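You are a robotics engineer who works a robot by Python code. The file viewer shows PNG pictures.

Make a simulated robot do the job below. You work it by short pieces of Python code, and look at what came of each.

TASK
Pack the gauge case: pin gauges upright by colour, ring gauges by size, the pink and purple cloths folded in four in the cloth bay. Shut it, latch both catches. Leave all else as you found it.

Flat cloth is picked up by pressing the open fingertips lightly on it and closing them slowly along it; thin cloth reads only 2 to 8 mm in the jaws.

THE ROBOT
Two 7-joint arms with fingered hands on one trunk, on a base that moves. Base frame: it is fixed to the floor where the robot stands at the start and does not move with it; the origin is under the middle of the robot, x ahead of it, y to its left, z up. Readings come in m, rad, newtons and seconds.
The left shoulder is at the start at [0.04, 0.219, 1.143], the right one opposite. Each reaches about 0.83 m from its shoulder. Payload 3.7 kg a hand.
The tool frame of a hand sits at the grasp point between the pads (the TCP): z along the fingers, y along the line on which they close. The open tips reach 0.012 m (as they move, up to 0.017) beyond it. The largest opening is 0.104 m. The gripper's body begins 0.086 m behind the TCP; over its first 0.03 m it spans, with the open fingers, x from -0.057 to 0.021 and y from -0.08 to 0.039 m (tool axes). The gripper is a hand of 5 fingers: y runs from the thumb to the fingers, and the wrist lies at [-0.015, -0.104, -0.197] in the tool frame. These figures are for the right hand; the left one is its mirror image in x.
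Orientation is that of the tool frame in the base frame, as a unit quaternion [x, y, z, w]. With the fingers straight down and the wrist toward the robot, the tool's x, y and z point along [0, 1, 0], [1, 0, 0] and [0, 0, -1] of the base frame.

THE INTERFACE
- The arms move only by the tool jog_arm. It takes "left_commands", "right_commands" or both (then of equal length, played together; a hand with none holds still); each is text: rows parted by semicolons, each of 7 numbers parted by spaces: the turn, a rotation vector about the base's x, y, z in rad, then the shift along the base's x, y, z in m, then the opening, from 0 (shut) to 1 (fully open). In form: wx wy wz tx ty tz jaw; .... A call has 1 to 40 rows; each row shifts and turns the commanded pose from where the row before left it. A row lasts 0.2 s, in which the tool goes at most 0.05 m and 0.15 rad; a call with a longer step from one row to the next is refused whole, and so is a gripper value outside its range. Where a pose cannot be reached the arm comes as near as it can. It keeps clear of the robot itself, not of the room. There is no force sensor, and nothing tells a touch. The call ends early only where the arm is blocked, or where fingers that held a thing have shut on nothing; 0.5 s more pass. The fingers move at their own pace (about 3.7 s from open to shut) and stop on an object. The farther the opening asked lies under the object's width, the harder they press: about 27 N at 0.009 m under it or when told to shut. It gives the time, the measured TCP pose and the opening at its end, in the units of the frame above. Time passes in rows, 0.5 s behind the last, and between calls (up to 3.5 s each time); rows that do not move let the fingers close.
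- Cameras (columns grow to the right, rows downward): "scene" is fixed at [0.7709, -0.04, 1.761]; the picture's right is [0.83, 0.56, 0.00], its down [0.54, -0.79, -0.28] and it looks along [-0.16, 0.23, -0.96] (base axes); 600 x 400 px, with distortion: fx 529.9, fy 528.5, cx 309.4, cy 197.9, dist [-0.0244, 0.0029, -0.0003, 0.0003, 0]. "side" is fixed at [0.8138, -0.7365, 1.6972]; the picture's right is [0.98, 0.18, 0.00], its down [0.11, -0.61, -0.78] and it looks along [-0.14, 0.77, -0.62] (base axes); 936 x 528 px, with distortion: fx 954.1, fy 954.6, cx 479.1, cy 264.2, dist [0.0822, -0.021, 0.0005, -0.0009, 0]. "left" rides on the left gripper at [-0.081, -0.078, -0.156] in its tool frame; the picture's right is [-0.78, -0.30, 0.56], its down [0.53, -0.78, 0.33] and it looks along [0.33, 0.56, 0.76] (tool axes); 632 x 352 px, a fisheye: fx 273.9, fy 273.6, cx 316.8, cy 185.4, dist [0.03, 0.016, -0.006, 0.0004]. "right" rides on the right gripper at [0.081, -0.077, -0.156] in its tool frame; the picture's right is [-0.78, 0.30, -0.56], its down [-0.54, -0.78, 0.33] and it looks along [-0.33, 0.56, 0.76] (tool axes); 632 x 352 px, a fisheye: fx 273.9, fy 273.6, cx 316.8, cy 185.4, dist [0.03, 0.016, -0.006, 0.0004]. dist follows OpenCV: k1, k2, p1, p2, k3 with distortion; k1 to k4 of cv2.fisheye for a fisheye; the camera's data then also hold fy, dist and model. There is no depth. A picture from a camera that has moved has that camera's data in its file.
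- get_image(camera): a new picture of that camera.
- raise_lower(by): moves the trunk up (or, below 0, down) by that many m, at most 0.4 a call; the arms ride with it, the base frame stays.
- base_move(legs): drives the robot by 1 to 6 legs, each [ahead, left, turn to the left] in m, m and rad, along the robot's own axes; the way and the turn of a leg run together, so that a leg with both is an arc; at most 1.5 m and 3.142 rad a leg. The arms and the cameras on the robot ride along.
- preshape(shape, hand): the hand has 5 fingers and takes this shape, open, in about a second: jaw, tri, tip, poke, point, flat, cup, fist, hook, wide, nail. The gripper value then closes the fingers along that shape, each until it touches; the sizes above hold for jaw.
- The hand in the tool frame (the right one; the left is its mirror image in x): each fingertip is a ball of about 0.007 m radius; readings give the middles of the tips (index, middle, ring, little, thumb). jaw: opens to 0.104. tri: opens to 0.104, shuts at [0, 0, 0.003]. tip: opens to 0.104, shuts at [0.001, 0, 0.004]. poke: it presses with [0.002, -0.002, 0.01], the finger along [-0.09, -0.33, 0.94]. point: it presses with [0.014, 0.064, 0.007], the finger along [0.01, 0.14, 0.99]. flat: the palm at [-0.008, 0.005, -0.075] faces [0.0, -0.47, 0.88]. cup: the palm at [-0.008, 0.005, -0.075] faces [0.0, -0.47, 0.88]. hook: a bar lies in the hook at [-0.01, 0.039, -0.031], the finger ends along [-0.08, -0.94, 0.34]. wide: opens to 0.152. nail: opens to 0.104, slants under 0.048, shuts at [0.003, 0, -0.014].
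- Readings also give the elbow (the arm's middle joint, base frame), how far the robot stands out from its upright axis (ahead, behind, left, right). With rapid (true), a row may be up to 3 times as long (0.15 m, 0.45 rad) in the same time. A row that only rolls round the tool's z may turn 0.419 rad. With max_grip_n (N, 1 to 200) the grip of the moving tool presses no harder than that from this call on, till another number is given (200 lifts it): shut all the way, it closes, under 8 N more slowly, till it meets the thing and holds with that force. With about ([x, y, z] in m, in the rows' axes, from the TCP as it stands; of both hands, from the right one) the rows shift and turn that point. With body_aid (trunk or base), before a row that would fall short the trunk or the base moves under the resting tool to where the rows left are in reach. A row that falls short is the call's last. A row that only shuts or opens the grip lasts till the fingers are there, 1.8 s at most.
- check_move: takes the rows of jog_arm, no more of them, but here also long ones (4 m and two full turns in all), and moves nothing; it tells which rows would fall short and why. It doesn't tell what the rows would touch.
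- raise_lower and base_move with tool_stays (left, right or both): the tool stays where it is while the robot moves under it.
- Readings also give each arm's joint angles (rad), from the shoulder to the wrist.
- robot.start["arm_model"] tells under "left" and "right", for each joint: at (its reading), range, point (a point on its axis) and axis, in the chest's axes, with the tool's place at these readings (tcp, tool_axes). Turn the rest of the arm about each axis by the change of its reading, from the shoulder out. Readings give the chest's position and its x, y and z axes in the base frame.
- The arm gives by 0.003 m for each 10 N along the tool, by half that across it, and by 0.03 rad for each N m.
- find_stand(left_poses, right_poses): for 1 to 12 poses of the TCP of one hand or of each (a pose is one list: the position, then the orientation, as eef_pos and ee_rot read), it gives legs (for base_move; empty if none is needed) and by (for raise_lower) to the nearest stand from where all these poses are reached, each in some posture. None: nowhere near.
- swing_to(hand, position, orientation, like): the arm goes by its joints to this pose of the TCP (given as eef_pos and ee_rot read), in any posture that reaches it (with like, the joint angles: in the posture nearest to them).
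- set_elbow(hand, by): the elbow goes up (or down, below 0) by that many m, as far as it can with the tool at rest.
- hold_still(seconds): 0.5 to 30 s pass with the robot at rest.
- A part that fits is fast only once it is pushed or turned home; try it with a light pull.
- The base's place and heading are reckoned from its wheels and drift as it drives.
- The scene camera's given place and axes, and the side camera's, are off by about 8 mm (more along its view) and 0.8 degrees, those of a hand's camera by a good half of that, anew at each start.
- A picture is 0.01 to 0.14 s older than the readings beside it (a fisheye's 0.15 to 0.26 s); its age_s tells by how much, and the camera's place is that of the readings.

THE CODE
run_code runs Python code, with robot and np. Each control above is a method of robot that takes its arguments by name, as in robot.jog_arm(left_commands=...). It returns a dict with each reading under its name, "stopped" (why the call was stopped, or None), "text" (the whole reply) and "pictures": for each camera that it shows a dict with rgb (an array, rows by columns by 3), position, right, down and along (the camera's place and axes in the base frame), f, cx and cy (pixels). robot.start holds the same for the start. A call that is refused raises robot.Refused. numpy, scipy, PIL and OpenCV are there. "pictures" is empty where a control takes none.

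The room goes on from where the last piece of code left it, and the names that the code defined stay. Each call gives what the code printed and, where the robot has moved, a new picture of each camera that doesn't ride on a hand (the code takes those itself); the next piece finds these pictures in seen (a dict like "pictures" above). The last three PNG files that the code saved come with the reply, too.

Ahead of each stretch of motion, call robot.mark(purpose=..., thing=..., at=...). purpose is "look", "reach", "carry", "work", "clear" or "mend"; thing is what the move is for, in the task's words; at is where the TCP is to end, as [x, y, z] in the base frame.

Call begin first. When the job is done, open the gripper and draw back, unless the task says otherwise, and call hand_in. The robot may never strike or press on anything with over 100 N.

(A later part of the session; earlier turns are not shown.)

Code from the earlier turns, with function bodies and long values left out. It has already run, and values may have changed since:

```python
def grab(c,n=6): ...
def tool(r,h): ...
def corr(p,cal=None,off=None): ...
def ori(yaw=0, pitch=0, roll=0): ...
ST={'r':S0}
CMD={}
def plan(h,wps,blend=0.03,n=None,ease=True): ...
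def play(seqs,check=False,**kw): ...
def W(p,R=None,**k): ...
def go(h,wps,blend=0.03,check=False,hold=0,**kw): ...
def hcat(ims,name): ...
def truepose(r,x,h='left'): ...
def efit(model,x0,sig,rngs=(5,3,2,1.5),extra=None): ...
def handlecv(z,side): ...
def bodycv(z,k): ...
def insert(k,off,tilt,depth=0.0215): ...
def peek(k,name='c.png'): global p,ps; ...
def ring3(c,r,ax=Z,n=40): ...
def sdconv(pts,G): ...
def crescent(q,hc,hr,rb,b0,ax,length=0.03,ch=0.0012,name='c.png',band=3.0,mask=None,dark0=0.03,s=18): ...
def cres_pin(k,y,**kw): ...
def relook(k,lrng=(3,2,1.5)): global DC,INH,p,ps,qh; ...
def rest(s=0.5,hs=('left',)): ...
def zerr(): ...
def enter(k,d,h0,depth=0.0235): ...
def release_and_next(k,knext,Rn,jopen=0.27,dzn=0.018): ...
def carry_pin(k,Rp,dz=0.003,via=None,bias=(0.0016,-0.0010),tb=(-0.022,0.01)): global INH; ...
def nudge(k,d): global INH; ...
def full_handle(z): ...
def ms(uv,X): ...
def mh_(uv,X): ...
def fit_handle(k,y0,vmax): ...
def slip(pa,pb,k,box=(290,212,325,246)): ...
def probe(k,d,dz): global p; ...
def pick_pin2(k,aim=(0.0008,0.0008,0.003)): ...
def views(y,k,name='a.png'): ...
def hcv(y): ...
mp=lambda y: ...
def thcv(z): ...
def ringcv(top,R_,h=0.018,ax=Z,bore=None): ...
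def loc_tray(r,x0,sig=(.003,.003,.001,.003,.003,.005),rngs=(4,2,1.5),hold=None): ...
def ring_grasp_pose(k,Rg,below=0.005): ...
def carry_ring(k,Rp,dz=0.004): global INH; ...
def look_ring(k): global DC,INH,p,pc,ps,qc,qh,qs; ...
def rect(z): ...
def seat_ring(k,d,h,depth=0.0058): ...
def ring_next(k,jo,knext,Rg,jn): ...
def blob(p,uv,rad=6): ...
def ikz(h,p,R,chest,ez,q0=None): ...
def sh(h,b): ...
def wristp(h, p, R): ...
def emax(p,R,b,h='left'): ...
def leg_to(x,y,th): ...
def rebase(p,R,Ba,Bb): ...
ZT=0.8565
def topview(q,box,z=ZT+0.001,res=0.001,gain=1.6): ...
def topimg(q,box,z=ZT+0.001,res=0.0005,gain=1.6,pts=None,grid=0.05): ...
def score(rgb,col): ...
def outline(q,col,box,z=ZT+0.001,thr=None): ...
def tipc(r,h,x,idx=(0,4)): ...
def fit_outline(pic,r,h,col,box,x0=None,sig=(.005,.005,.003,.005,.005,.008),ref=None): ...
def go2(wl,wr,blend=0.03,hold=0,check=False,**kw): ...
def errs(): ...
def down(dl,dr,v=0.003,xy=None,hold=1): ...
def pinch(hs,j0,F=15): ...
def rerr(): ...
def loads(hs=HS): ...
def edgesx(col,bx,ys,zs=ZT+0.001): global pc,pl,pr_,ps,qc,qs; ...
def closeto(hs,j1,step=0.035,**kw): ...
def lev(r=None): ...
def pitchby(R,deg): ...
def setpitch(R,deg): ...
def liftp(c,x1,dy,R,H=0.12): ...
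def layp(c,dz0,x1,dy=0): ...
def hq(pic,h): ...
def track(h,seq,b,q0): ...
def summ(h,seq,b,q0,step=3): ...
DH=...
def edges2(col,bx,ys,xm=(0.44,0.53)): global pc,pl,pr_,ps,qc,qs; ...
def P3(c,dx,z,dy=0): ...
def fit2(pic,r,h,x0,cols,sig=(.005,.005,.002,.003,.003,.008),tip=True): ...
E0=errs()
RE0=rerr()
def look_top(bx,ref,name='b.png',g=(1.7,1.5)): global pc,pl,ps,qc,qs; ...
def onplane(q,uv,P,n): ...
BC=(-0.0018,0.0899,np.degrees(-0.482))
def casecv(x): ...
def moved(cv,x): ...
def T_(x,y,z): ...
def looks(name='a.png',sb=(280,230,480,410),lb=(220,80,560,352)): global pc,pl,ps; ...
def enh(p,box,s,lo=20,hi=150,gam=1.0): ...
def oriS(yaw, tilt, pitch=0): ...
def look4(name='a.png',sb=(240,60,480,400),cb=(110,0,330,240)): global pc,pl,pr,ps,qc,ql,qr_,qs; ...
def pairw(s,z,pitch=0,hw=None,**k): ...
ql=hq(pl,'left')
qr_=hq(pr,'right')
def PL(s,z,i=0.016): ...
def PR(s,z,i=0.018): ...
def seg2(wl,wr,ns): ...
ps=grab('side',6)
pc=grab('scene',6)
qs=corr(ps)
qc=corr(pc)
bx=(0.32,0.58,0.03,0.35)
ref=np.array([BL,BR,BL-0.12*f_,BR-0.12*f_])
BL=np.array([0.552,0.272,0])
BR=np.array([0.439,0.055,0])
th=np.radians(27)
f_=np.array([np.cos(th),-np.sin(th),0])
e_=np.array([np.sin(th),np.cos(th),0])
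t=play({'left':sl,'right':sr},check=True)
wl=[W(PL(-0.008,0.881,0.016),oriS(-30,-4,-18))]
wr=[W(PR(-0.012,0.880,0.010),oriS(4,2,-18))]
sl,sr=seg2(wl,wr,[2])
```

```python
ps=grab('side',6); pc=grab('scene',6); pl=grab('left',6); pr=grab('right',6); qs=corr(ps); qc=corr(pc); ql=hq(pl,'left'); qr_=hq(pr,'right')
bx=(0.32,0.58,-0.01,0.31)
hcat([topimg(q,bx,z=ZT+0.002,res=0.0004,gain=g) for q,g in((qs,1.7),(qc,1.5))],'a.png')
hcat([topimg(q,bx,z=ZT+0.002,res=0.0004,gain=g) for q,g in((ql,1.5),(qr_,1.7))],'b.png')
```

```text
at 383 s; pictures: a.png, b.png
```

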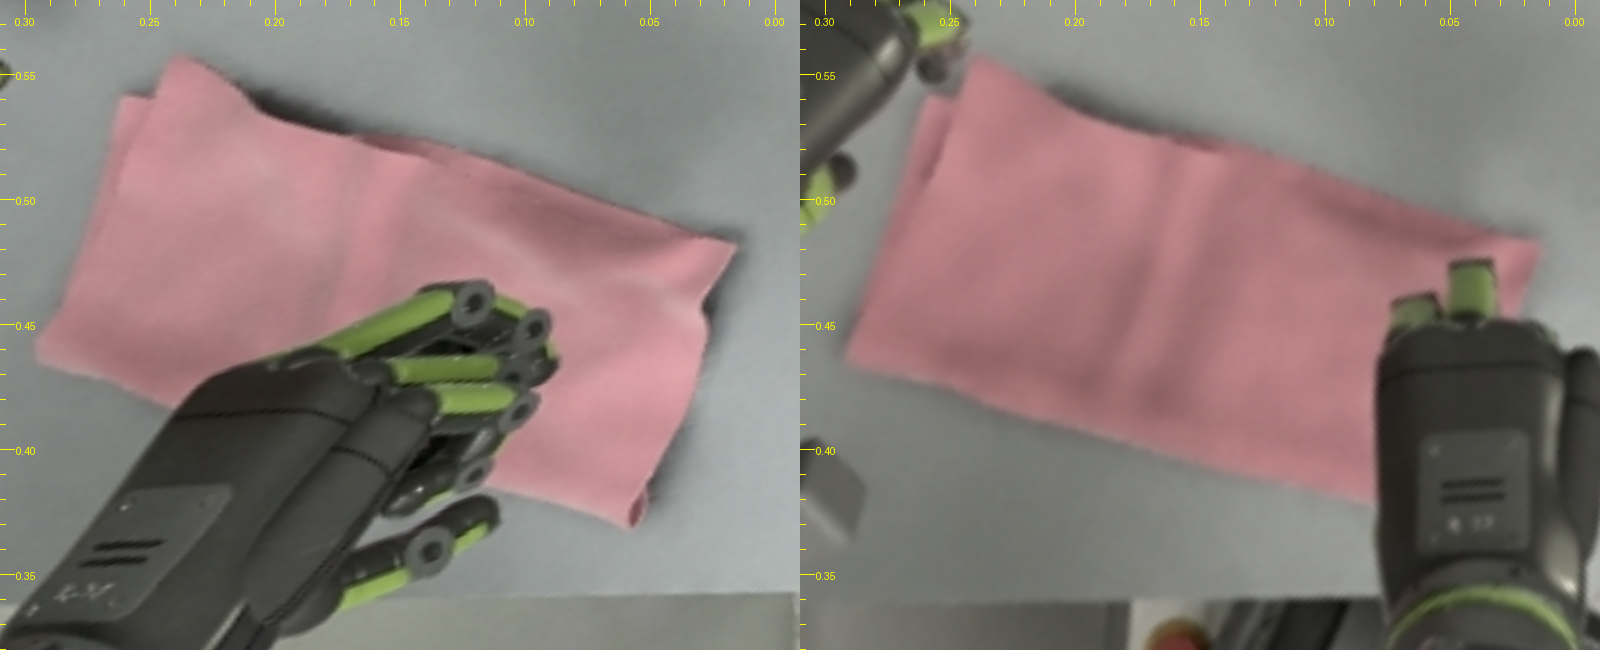

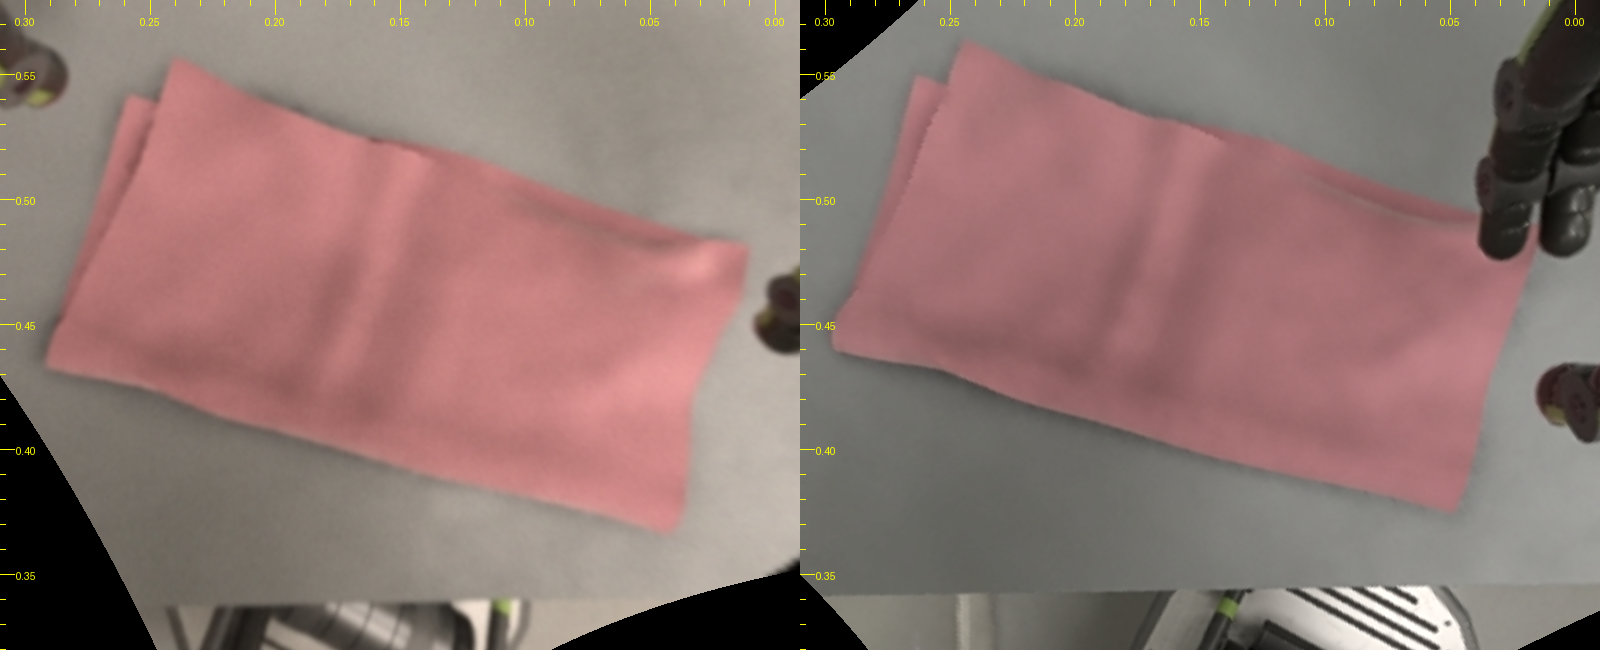

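```python
robot.mark(purpose='reach',thing='pink cloth',at=T_(0.419,0.1645,0.885).tolist())
wl=[W((0.53,0.25,0.95),ori(-52,-10),j=0.72),W(T_(0.44,0.185,0.935),ori(-98,0)),W(T_(0.419,0.1645,0.885),ori(-105.5,0),v=0.02)]
wr=[W((0.43,-0.06,0.975),ori(10,-10),j=0.55),W((0.40,-0.17,1.0),ori(12,0),v=0.02)]
sl=plan('left',wl); sr=plan('right',wr); sr+=[sr[-1]]*(len(sl)-len(sr)); print(len(sl),len(sr))
summ('left',sl,BC,np.array(ST['r']['left_joint angles']),step=4)
t=play({'left':sl,'right':sr},check=True)
if t.startswith('every'):
    play({'left':sl,'right':sr}); lev()
    looks(sb=(220,230,450,420))
    ql=hq(pl,'left'); qs=corr(ps); qc=corr(pc)
    P,R=truepose(ST['r'],DH['left'],'left'); T=P+np.array(ST['r']['left_fingertips'])@R.T
    hcat([topimg(q,bx,z=ZT+0.002,res=0.0004,gain=g,pts=T[[0,1,4]]) for q,g in((qc,1.5),(ql,1.5))],'b.png')
```

```text
15 15
   left [0.553 0.256 0.938] [ 0.72  1.35 -0.55  1.84  1.41 -1.43  0.32] e 0.0000 elb [0.332 0.509 1.096] 0.401 0.516
   left [0.521 0.244 0.948] [ 0.62  1.53 -0.54  1.99  1.61 -1.17 -0.07] e 0.0000 elb [0.303 0.534 1.135] 0.366 0.535
   left [0.471 0.211 0.94 ] [ 0.58  1.57 -0.58  2.07  1.86 -1.06 -0.52] e 0.0000 elb [0.298 0.538 1.143] 0.346 0.539
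   left [0.428 0.179 0.909] [ 0.54  1.47 -0.62  2.12  1.91 -1.07 -0.82] e 0.0000 elb [0.31  0.528 1.115] 0.334 0.529
   left [0.418 0.17  0.885] [ 0.52  1.41 -0.65  2.12  1.85 -1.07 -0.85] e 0.0000 elb [0.316 0.521 1.097] 0.334 0.522
check: every row is in reach
left fingertips at the last pose, as now bent (base frame): [[0.402, 0.151, 0.881], [0.419, 0.146, 0.881], [0.443, 0.172, 0.94], [0.455, 0.169, 0.947], [0.423, 0.195, 0.882]]
right fingertips at the last pose, as now bent (base frame): [[0.42, -0.157, 0.996], [0.424, -0.175, 0.996], [0.397, -0.197, 1.056], [0.399, -0.209, 1.062], [0.374, -0.177, 0.997]]
t 386.2 stop None base [-0.0018, 0.0899, -0.482]
 left [0.4167 0.1711 0.8848] w 0.0756 elbow [0.315, 0.5239, 1.1088] err [-1.6  1.5 -0.2] 0.007
 right [ 0.3986 -0.1716  1.0006] w 0.0565 elbow [0.0861, -0.404, 1.1499] err [-1.4 -1.6  0.6] 0.006
left told pitch 0.32 roll 0.16 true pitch 0.44 centres over table [25.2 24.5 83.6 24.8] xy [[0.3963, 0.1255], [0.4133, 0.1212], [0.43, 0.2098]]
right told pitch -0.18 roll -0.14 true pitch -0.00 centres over table [139.5 139.9 200.8 141. ] xy [[0.4392, -0.1602], [0.4426, -0.1775], [0.3694, -0.1834]]
at 386 s; pictures: scene, side, a.png, b.png
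```

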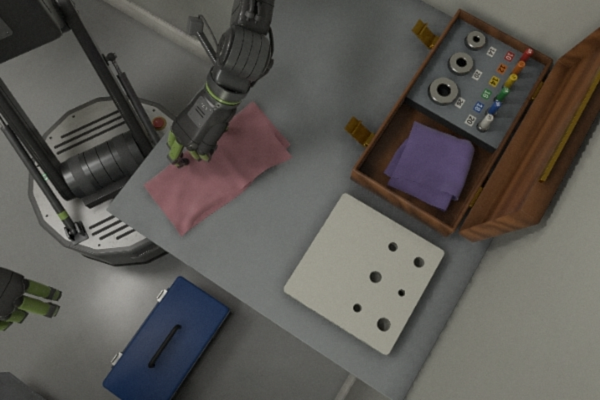

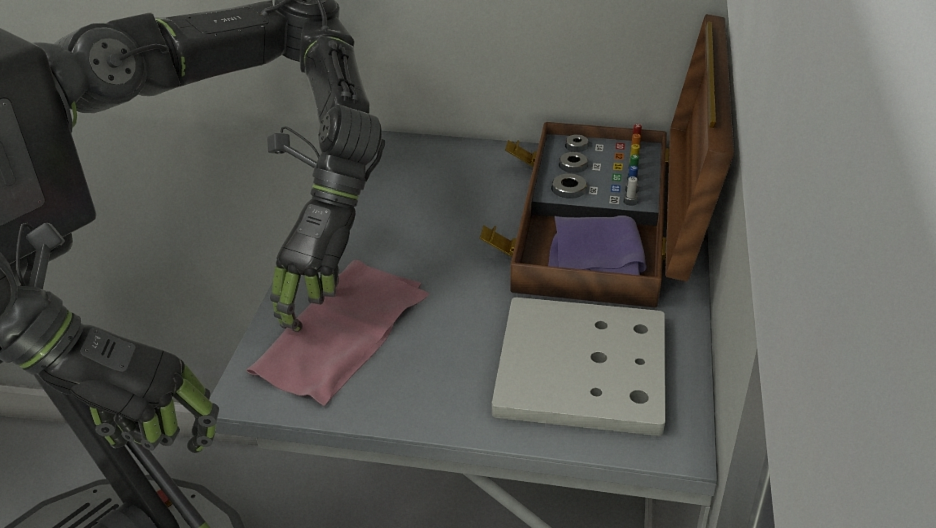

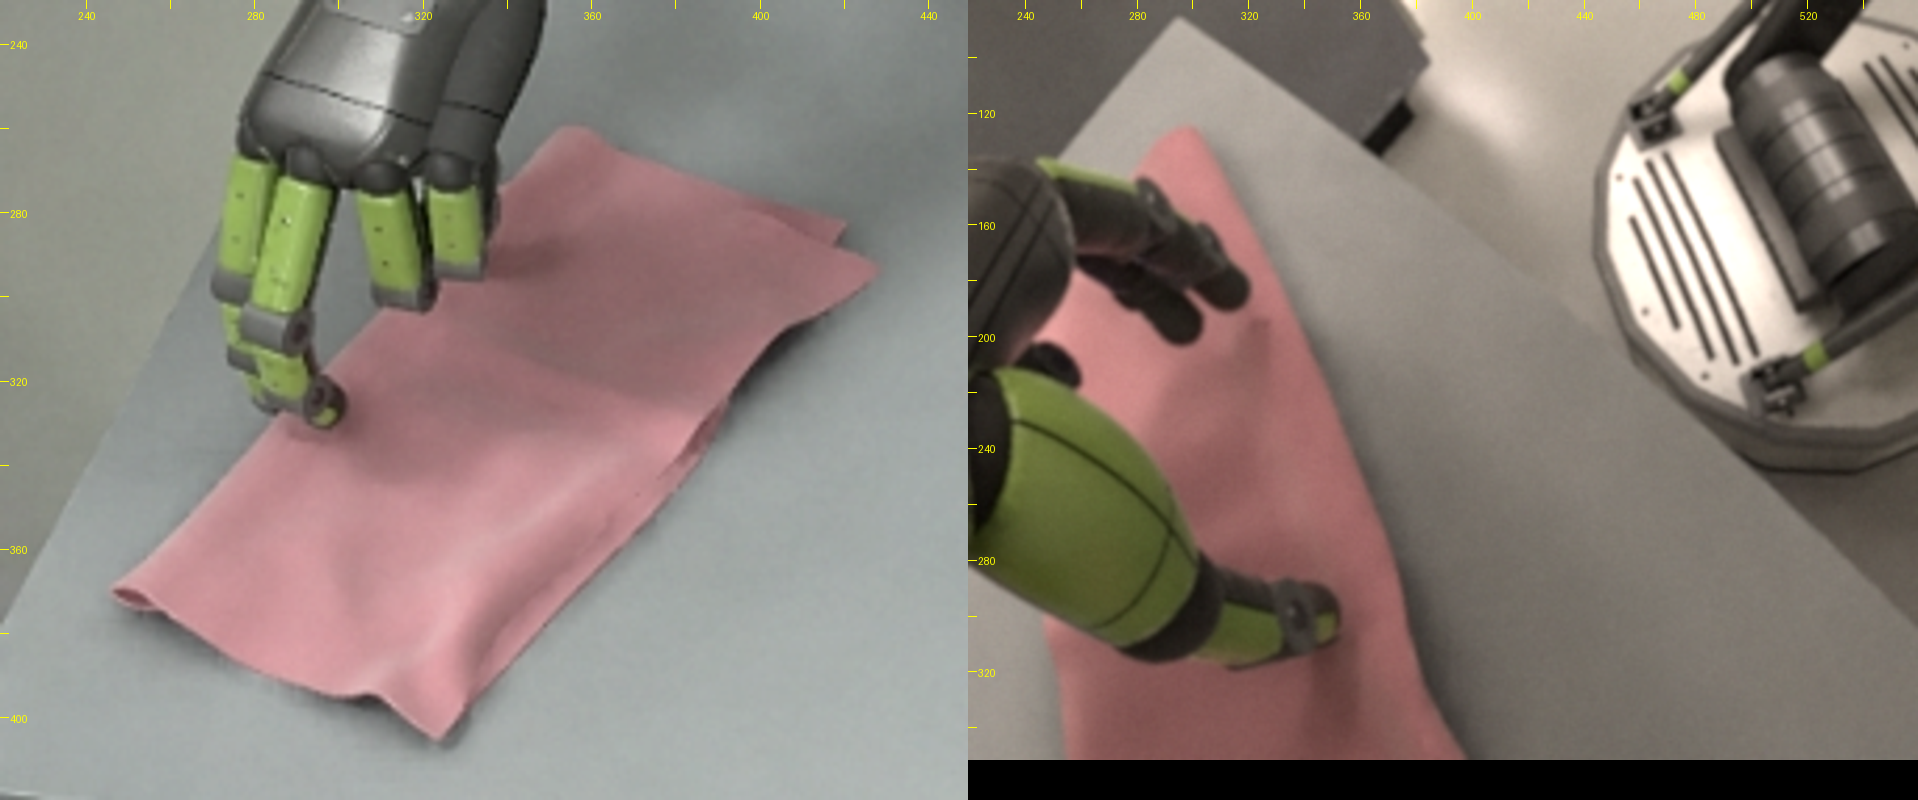

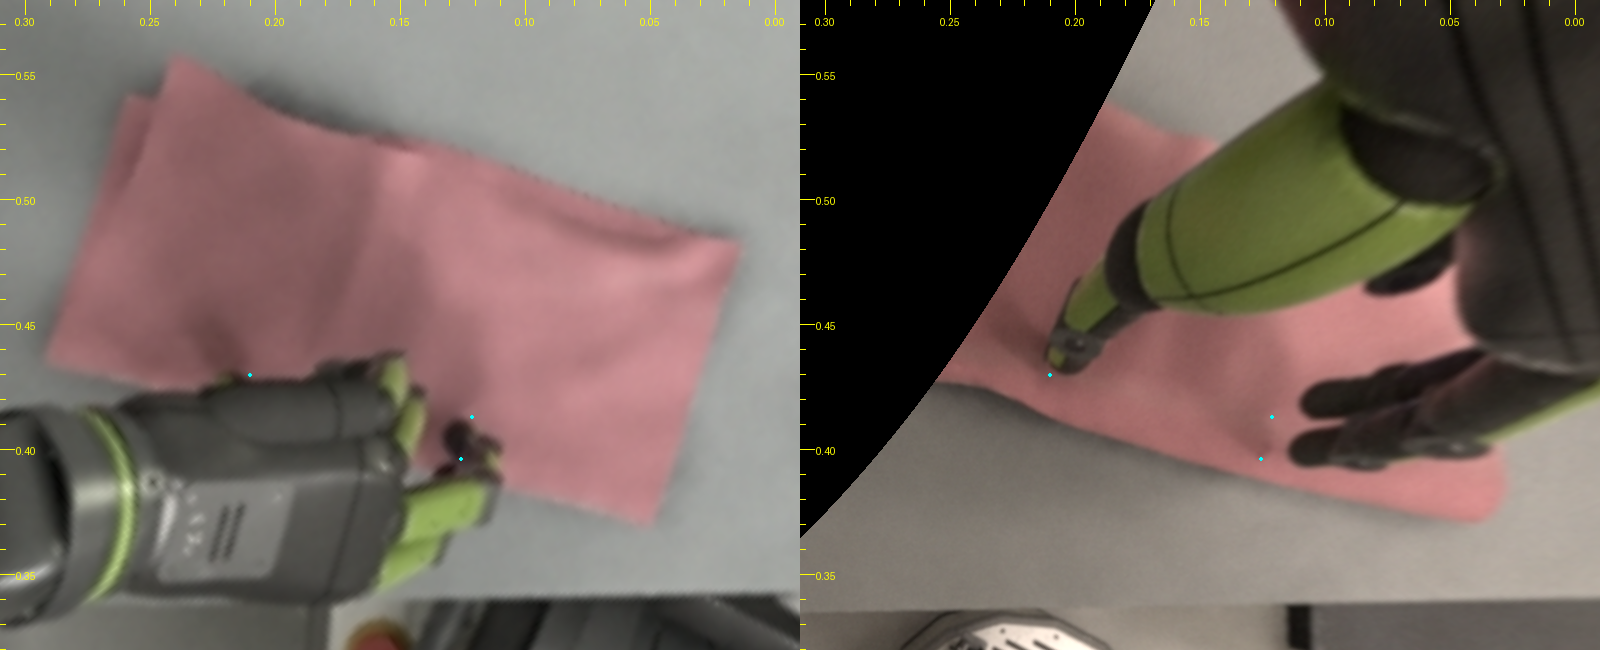

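```python
E0['left']=errs()['left'].copy(); RE0['left']=rerr()['left'].copy(); print(ST['r']['left_fingertips'])
robot.mark(purpose='work',thing='pink cloth',at=T_(0.422,0.162,0.868).tolist())
go('left',[W(T_(0.422,0.162,0.874),ori(-105.5,0),v=0.006),W(T_(0.422,0.162,0.868),ori(-105.5,0),v=0.003)],blend=0.002)
loads(['left']); lev(); looks(sb=(220,230,450,420))
```

```text
[[-0.0091, 0.0448, 0.0034], [0.0084, 0.0442, 0.0041], [0.0248, -0.0081, -0.0553], [0.0375, -0.0077, -0.0622], [0.0, -0.0456, 0.0031]]
t 387.6 stop None base [-0.0018, 0.0899, -0.482]
 left [0.4201 0.1684 0.8698] w 0.0756 elbow [0.318, 0.521, 1.1] err [-1.2  1.3  1.8] 0.007
   left load mm [ 0.4 -0.2  2. ] tool rot mrad [0. 0. 0.] tips [[-0.0091, 0.0448, 0.0034], [0.0084, 0.0442, 0.0041], [0.0, -0.0456, 0.0031]]
left told pitch 0.32 roll 0.16 true pitch 0.44 centres over table [10.2  9.5 68.6  9.8] xy [[0.3997, 0.1228], [0.4167, 0.1185], [0.4334, 0.2071]]
right told pitch -0.18 roll -0.14 true pitch -0.00 centres over table [139.5 139.9 200.8 141. ] xy [[0.4392, -0.1602], [0.4426, -0.1775], [0.3694, -0.1834]]
at 388 s; pictures: scene, side, a.png
```

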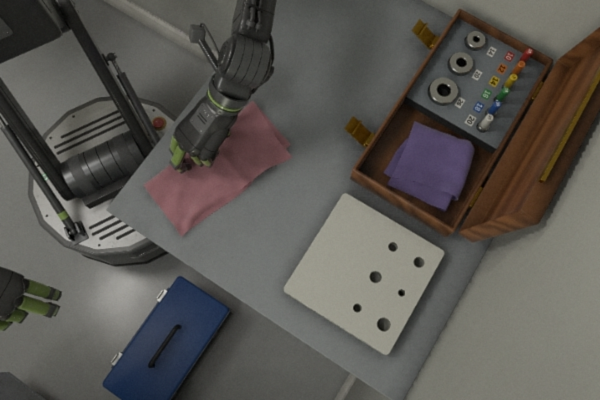

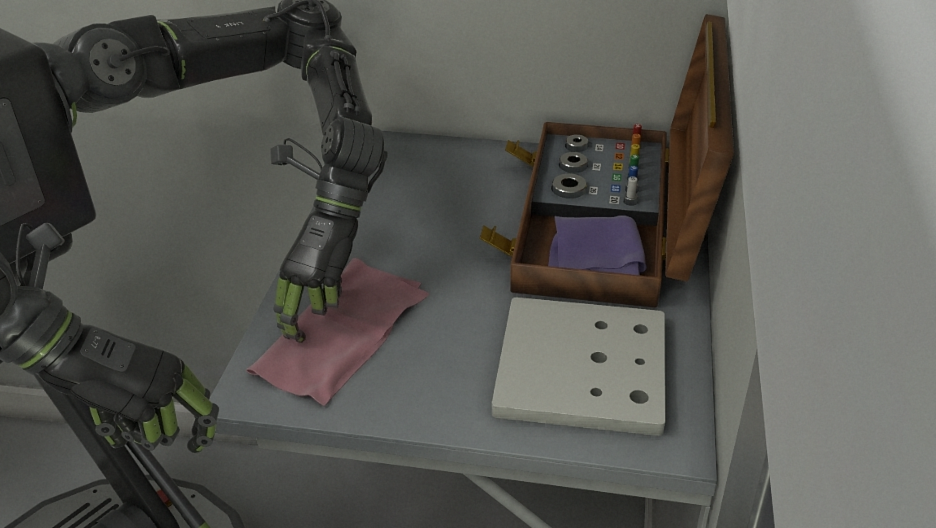

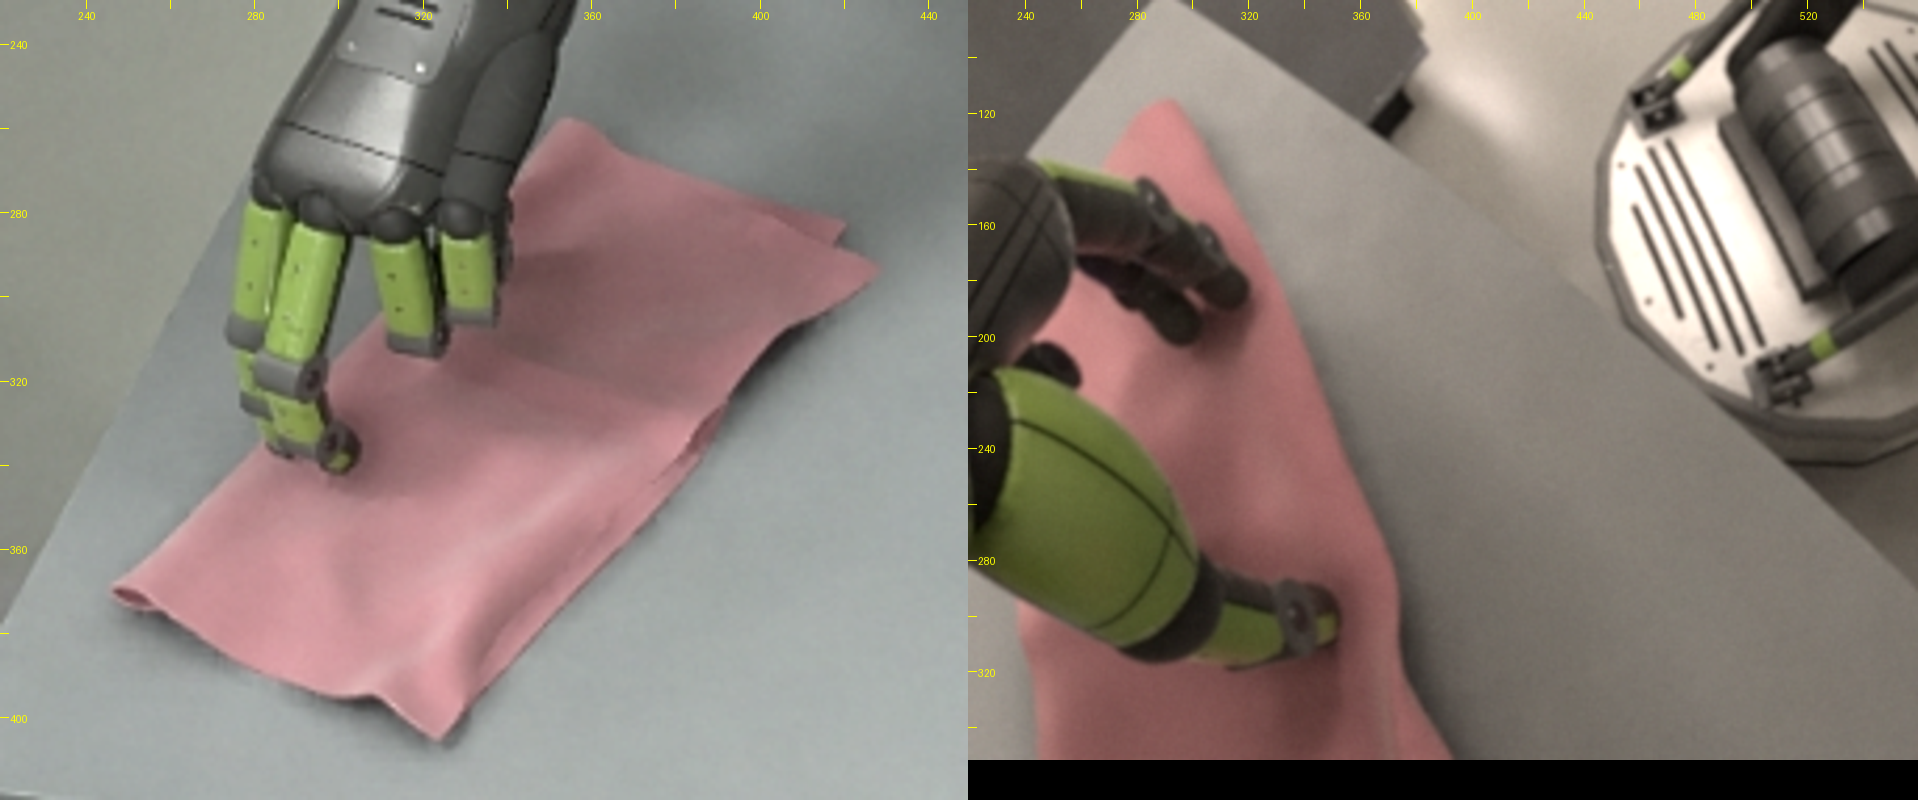

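```python
p0,R0=CMD['left']
play({'left':[(p0+[0,0,-0.001],R0,0.72)]}); loads(['left'])
z=tool(ST['r'],'left')[0][2]
if z-CMD['left'][0][2]<0.0016:
    play({'left':[(p0+[0,0,-0.002],R0,0.72)]}); loads(['left'])
lev()
```

```text
t 388.0 stop None base [-0.0018, 0.0899, -0.482]
 left [0.4203 0.1681 0.8696] w 0.0752 elbow [0.3178, 0.52, 1.099] err [-1.   1.   2.6] 0.007
   left load mm [ 0.6 -0.5  2.8] tool rot mrad [0. 0. 0.] tips [[-0.0091, 0.0448, 0.0034], [0.0084, 0.0442, 0.0041], [0.0, -0.0456, 0.0031]]
left told pitch 0.32 roll 0.16 true pitch 0.44 centres over table [10.   9.3 68.4  9.6] xy [[0.3999, 0.1225], [0.4169, 0.1182], [0.4336, 0.2068]]
right told pitch -0.18 roll -0.14 true pitch -0.00 centres over table [139.6 140.  200.9 141.1] xy [[0.439, -0.1602], [0.4424, -0.1775], [0.3692, -0.1834]]
at 388 s; pictures: scene, side
```

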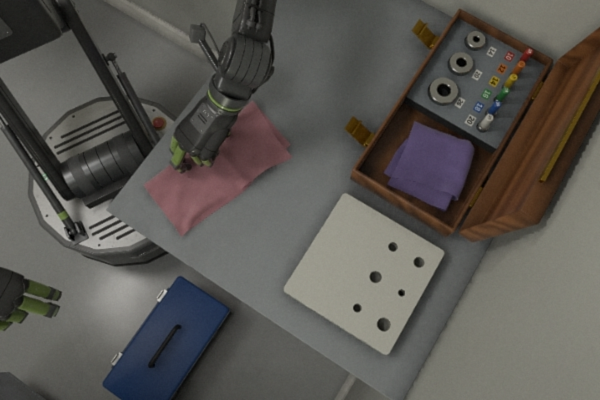

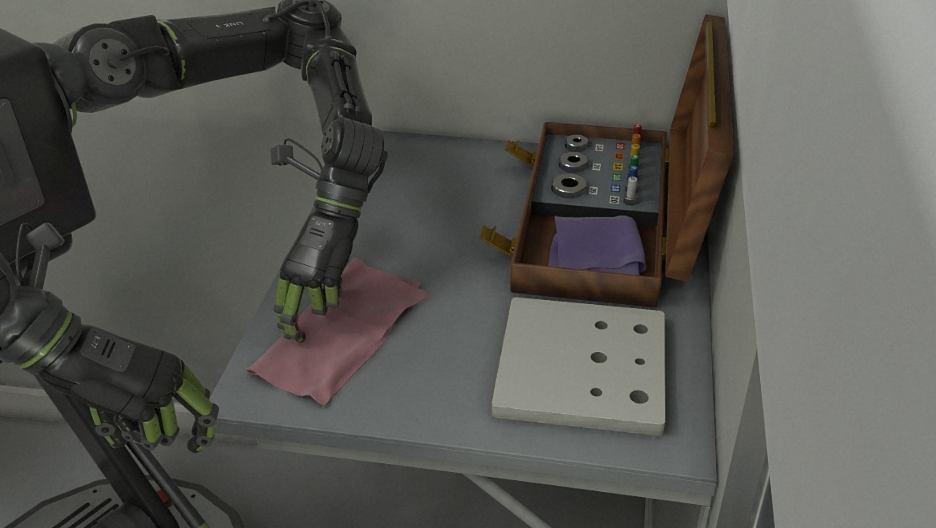

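```python
p0,R0=CMD['left']
seq=[(p0,ori(-105.5,-0.4),0.72)]+[(p0,ori(-105.5,-0.4+0.05*k),float(j)) for k,j in enumerate(np.arange(0.68,0.51,-0.04))]
play({'left':seq},max_grip_n=15)
loads(['left']); lev(); looks(sb=(220,230,450,420))
```

```text
t 391.9 stop None base [-0.0018, 0.0899, -0.482]
 left [0.4202 0.1674 0.8689] w 0.0359 elbow [0.319, 0.5199, 1.0981] err [-1.1  0.3  1.9] 0.008
   left load mm [ 0.5 -1.2  2.1] tool rot mrad [-1.8 -2.3 -4. ] tips [[-0.0074, 0.0239, 0.0029], [0.0089, 0.0236, 0.002], [-0.0007, -0.0179, 0.0005]]
left told pitch 0.23 roll 0.03 true pitch 0.35 centres over table [ 9.6 10.5 73.3 11.8] xy [[0.4073, 0.1414], [0.423, 0.1372], [0.4251, 0.1798]]
right told pitch -0.18 roll -0.14 true pitch -0.00 centres over table [139.4 139.8 200.7 140.9] xy [[0.4392, -0.1604], [0.4426, -0.1777], [0.3694, -0.1836]]
at 392 s; pictures: scene, side, a.png
```

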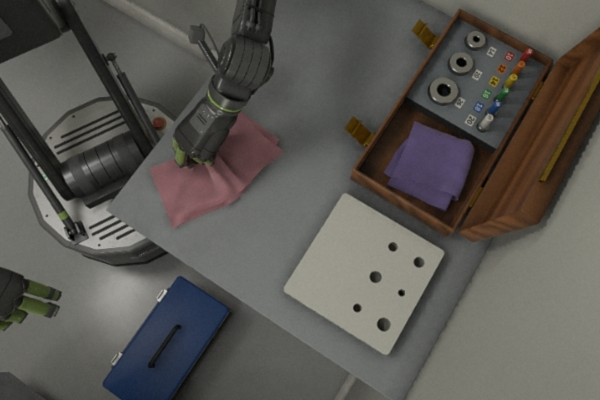

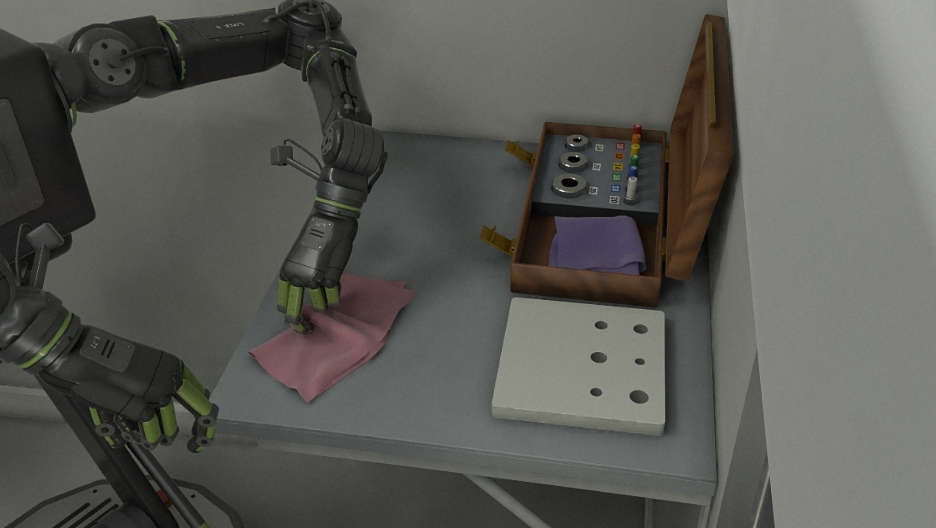

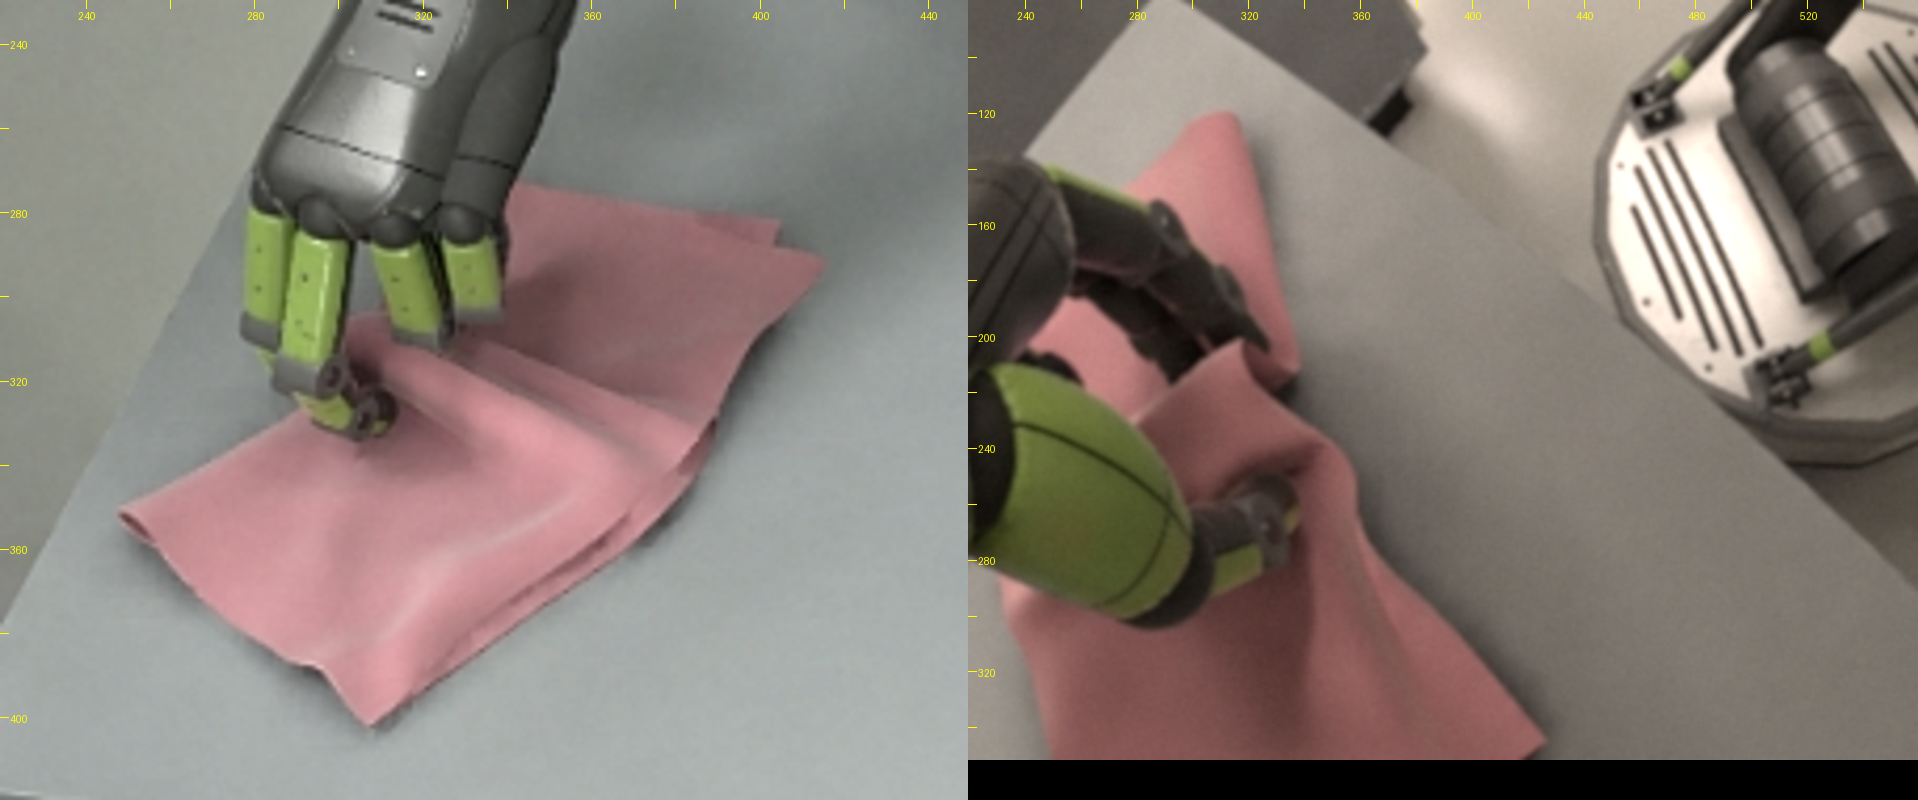

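```python
def tops(name='b.png'):
    global qs,qc,ql,T
    ql=hq(pl,'left'); qs=corr(ps); qc=corr(pc)
    P,R=truepose(ST['r'],DH['left'],'left'); T=P+np.array(ST['r']['left_fingertips'])@R.T
    hcat([topimg(q,bx,z=ZT+0.002,res=0.0004,gain=g,pts=T[[0,1,4]]) for q,g in((qc,1.5),(qs,1.7))],name)
ps=grab('side',8); pc=grab('scene',8); pl=grab('left',4); tops()
```

```text
at 392 s; pictures: b.png
```

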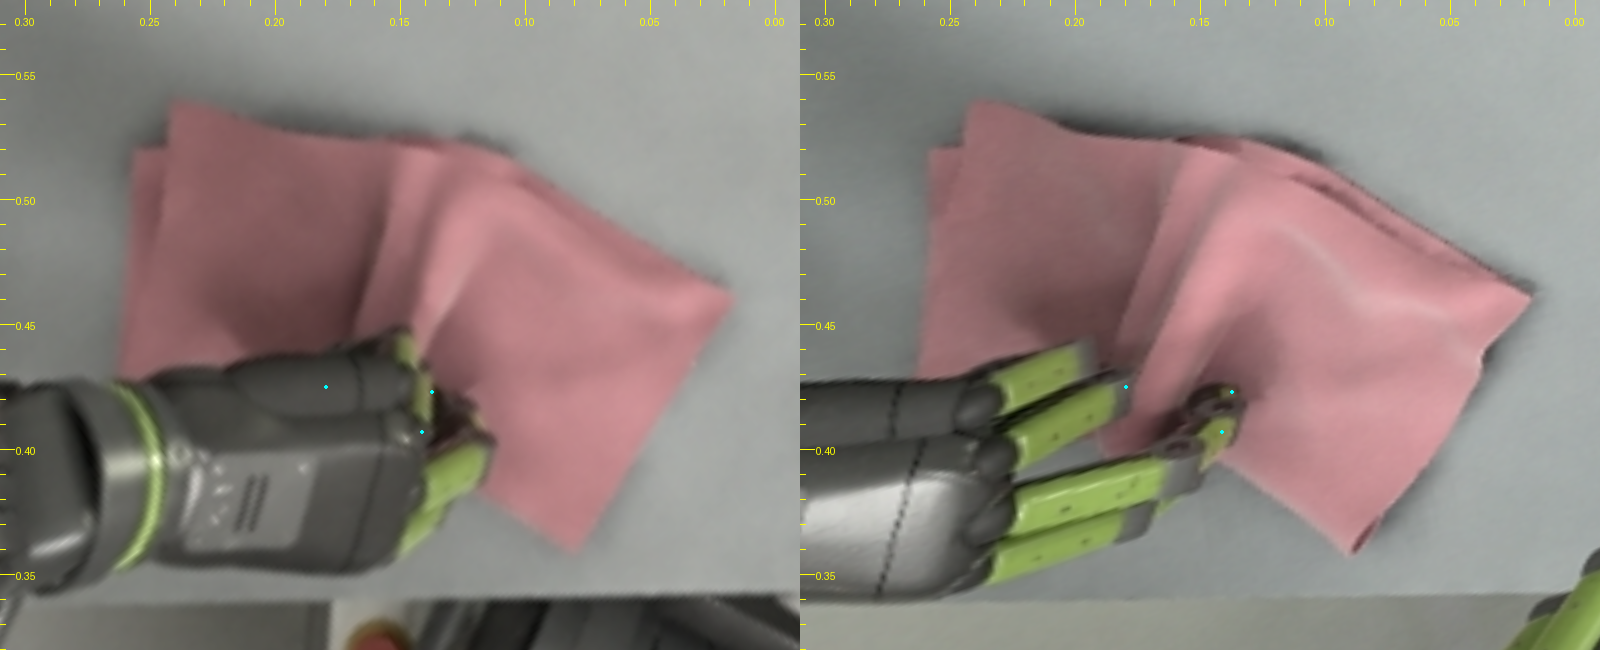

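```python
p0,R0=CMD['left']
play({'left':[(p0+[0,0,0.0005],ori(-105.5,0.1),j) for j in (0.46,0.42,0.38)]},max_grip_n=15); print(ST['r']['left_width'])
w0=ST['r']['left_width']/0.104
robot.mark(purpose='reach',thing='pink cloth',at=T_(0.468,0.1445,0.8765).tolist())
p0,R0=CMD['left']
seq=[(p0+[0,0,0.0065],R0,min(w0+0.06,0.38)),(p0+[0.001,0,0.010],R0,0.55),(p0+[0.004,-0.001,0.011],ori(-106,0.1),0.55)]
pe=T_(0.469,0.1435,0.8765)
for f in (0.2,0.45,0.7,0.9,1.0):
    seq.append((seq[2][0]+f*(pe-seq[2][0]),ori(-106-2*f,0.1),0.55))
play({'left':seq}); lev()
looks(sb=(220,230,450,420)); tops()
```

```text
t 393.8 stop None base [-0.0018, 0.0899, -0.482]
 left [0.4205 0.1677 0.8687] w 0.0299 elbow [0.319, 0.5199, 1.0981] err [-0.8  0.6  1.2] 0.005
0.0299
t 396.2 stop None base [-0.0018, 0.0899, -0.482]
 left [0.4669 0.1501 0.8771] w 0.0565 elbow [0.3461, 0.4859, 1.0579] err [-1.4  1.5  0.6] 0.004
left told pitch 0.26 roll -0.19 true pitch 0.38 centres over table [17.  16.6 76.4 17.2] xy [[0.4484, 0.1145], [0.4642, 0.1084], [0.4793, 0.1797]]
right told pitch -0.18 roll -0.14 true pitch -0.00 centres over table [139.5 139.9 200.8 141. ] xy [[0.4393, -0.1601], [0.4427, -0.1774], [0.3695, -0.1833]]
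at 396 s; pictures: scene, side, a.png, b.png
```

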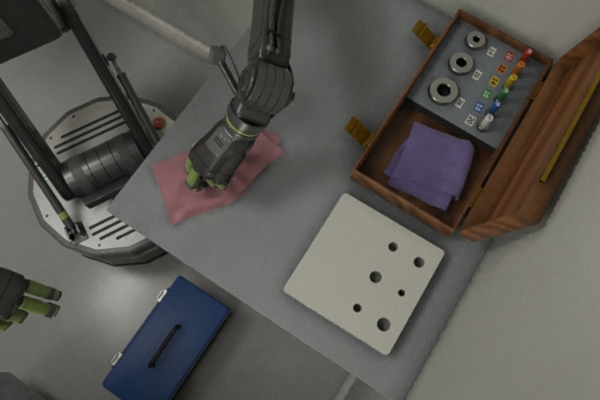

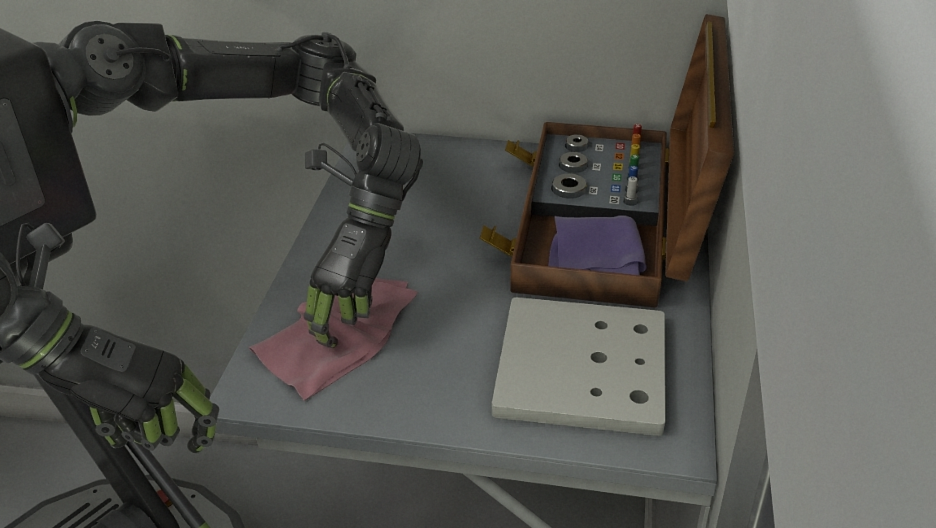

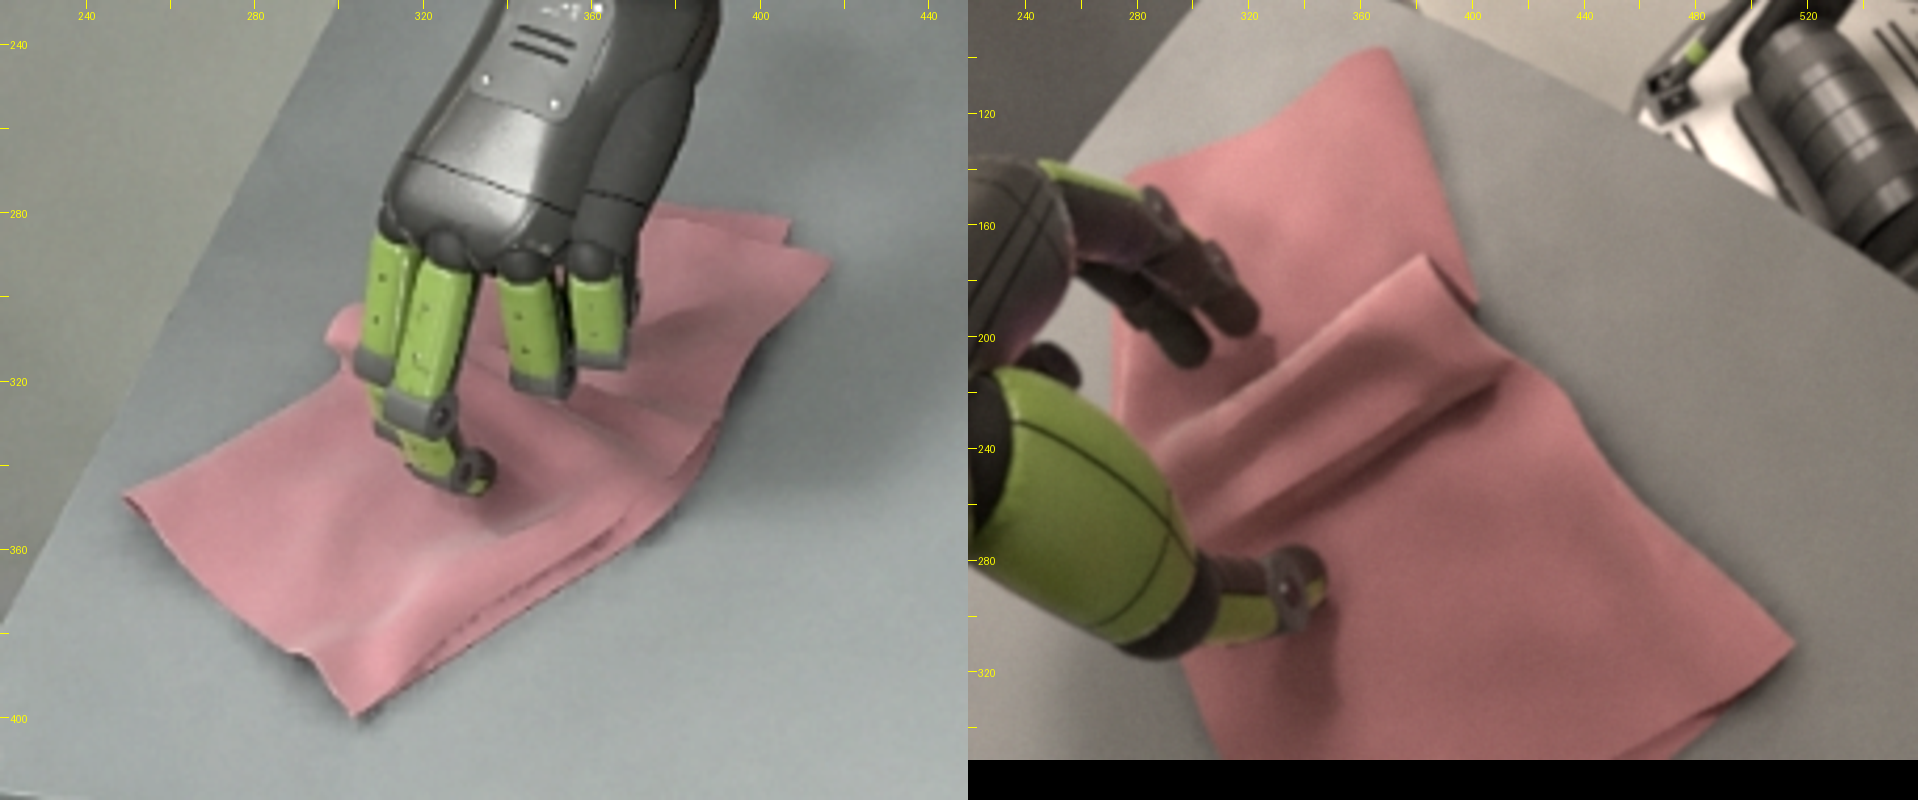

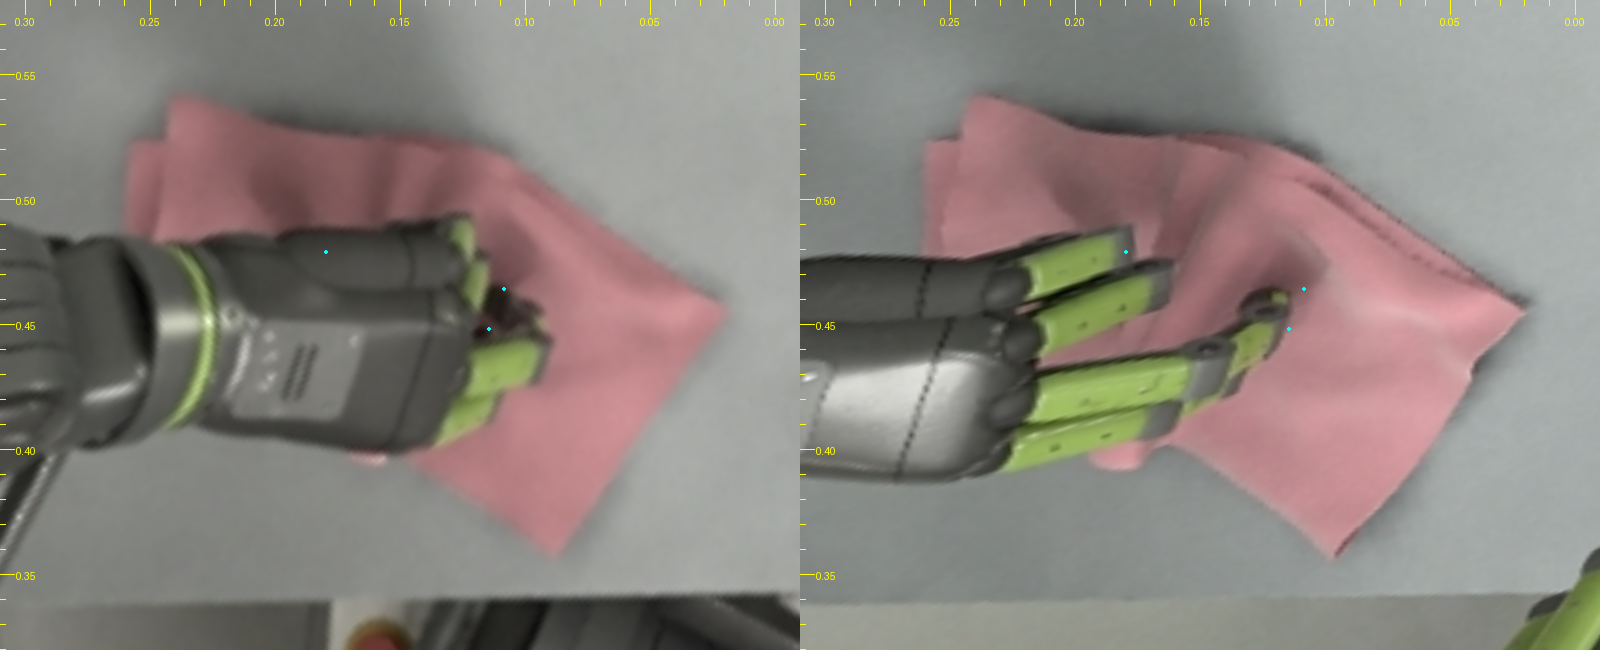

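```python
E0['left']=errs()['left'].copy(); RE0['left']=rerr()['left'].copy()
robot.mark(purpose='work',thing='pink cloth',at=T_(0.469,0.1435,0.867).tolist())
pe=T_(0.469,0.1435,0.8665); R=ori(-109,-0.2)
seq=[(T_(0.469,0.1435,0.872),R,0.55),(T_(0.469,0.1435,0.868),R,0.55),(pe,R,0.55),(pe,R,0.55)]
seq+=[(pe,ori(-109,-0.2+0.06*k),float(j)) for k,j in enumerate(np.arange(0.51,0.29,-0.04))]
play({'left':seq},max_grip_n=15)
loads(['left']); lev(); looks(sb=(220,230,450,420)); tops()
```

```text
t 398.9 stop None base [-0.0018, 0.0899, -0.482]
 left [0.4669 0.1495 0.8678] w 0.0277 elbow [0.3461, 0.4842, 1.0539] err [-1.4  0.9  1.3] 0.006
   left load mm [ 0.  -0.6  0.7] tool rot mrad [-1.3  4.3  2.9] tips [[-0.008, 0.0171, 0.0015], [0.0089, 0.0155, 0.0005], [-0.0013, -0.0067, -0.0014]]
left told pitch 0.34 roll 0.06 true pitch 0.45 centres over table [ 9.9 10.9 70.1 12.6] xy [[0.4543, 0.131], [0.4708, 0.1269], [0.4686, 0.1512]]
right told pitch -0.18 roll -0.14 true pitch -0.00 centres over table [139.3 139.7 200.6 140.8] xy [[0.4394, -0.1604], [0.4428, -0.1777], [0.3696, -0.1836]]
at 399 s; pictures: scene, side, a.png, b.png
```

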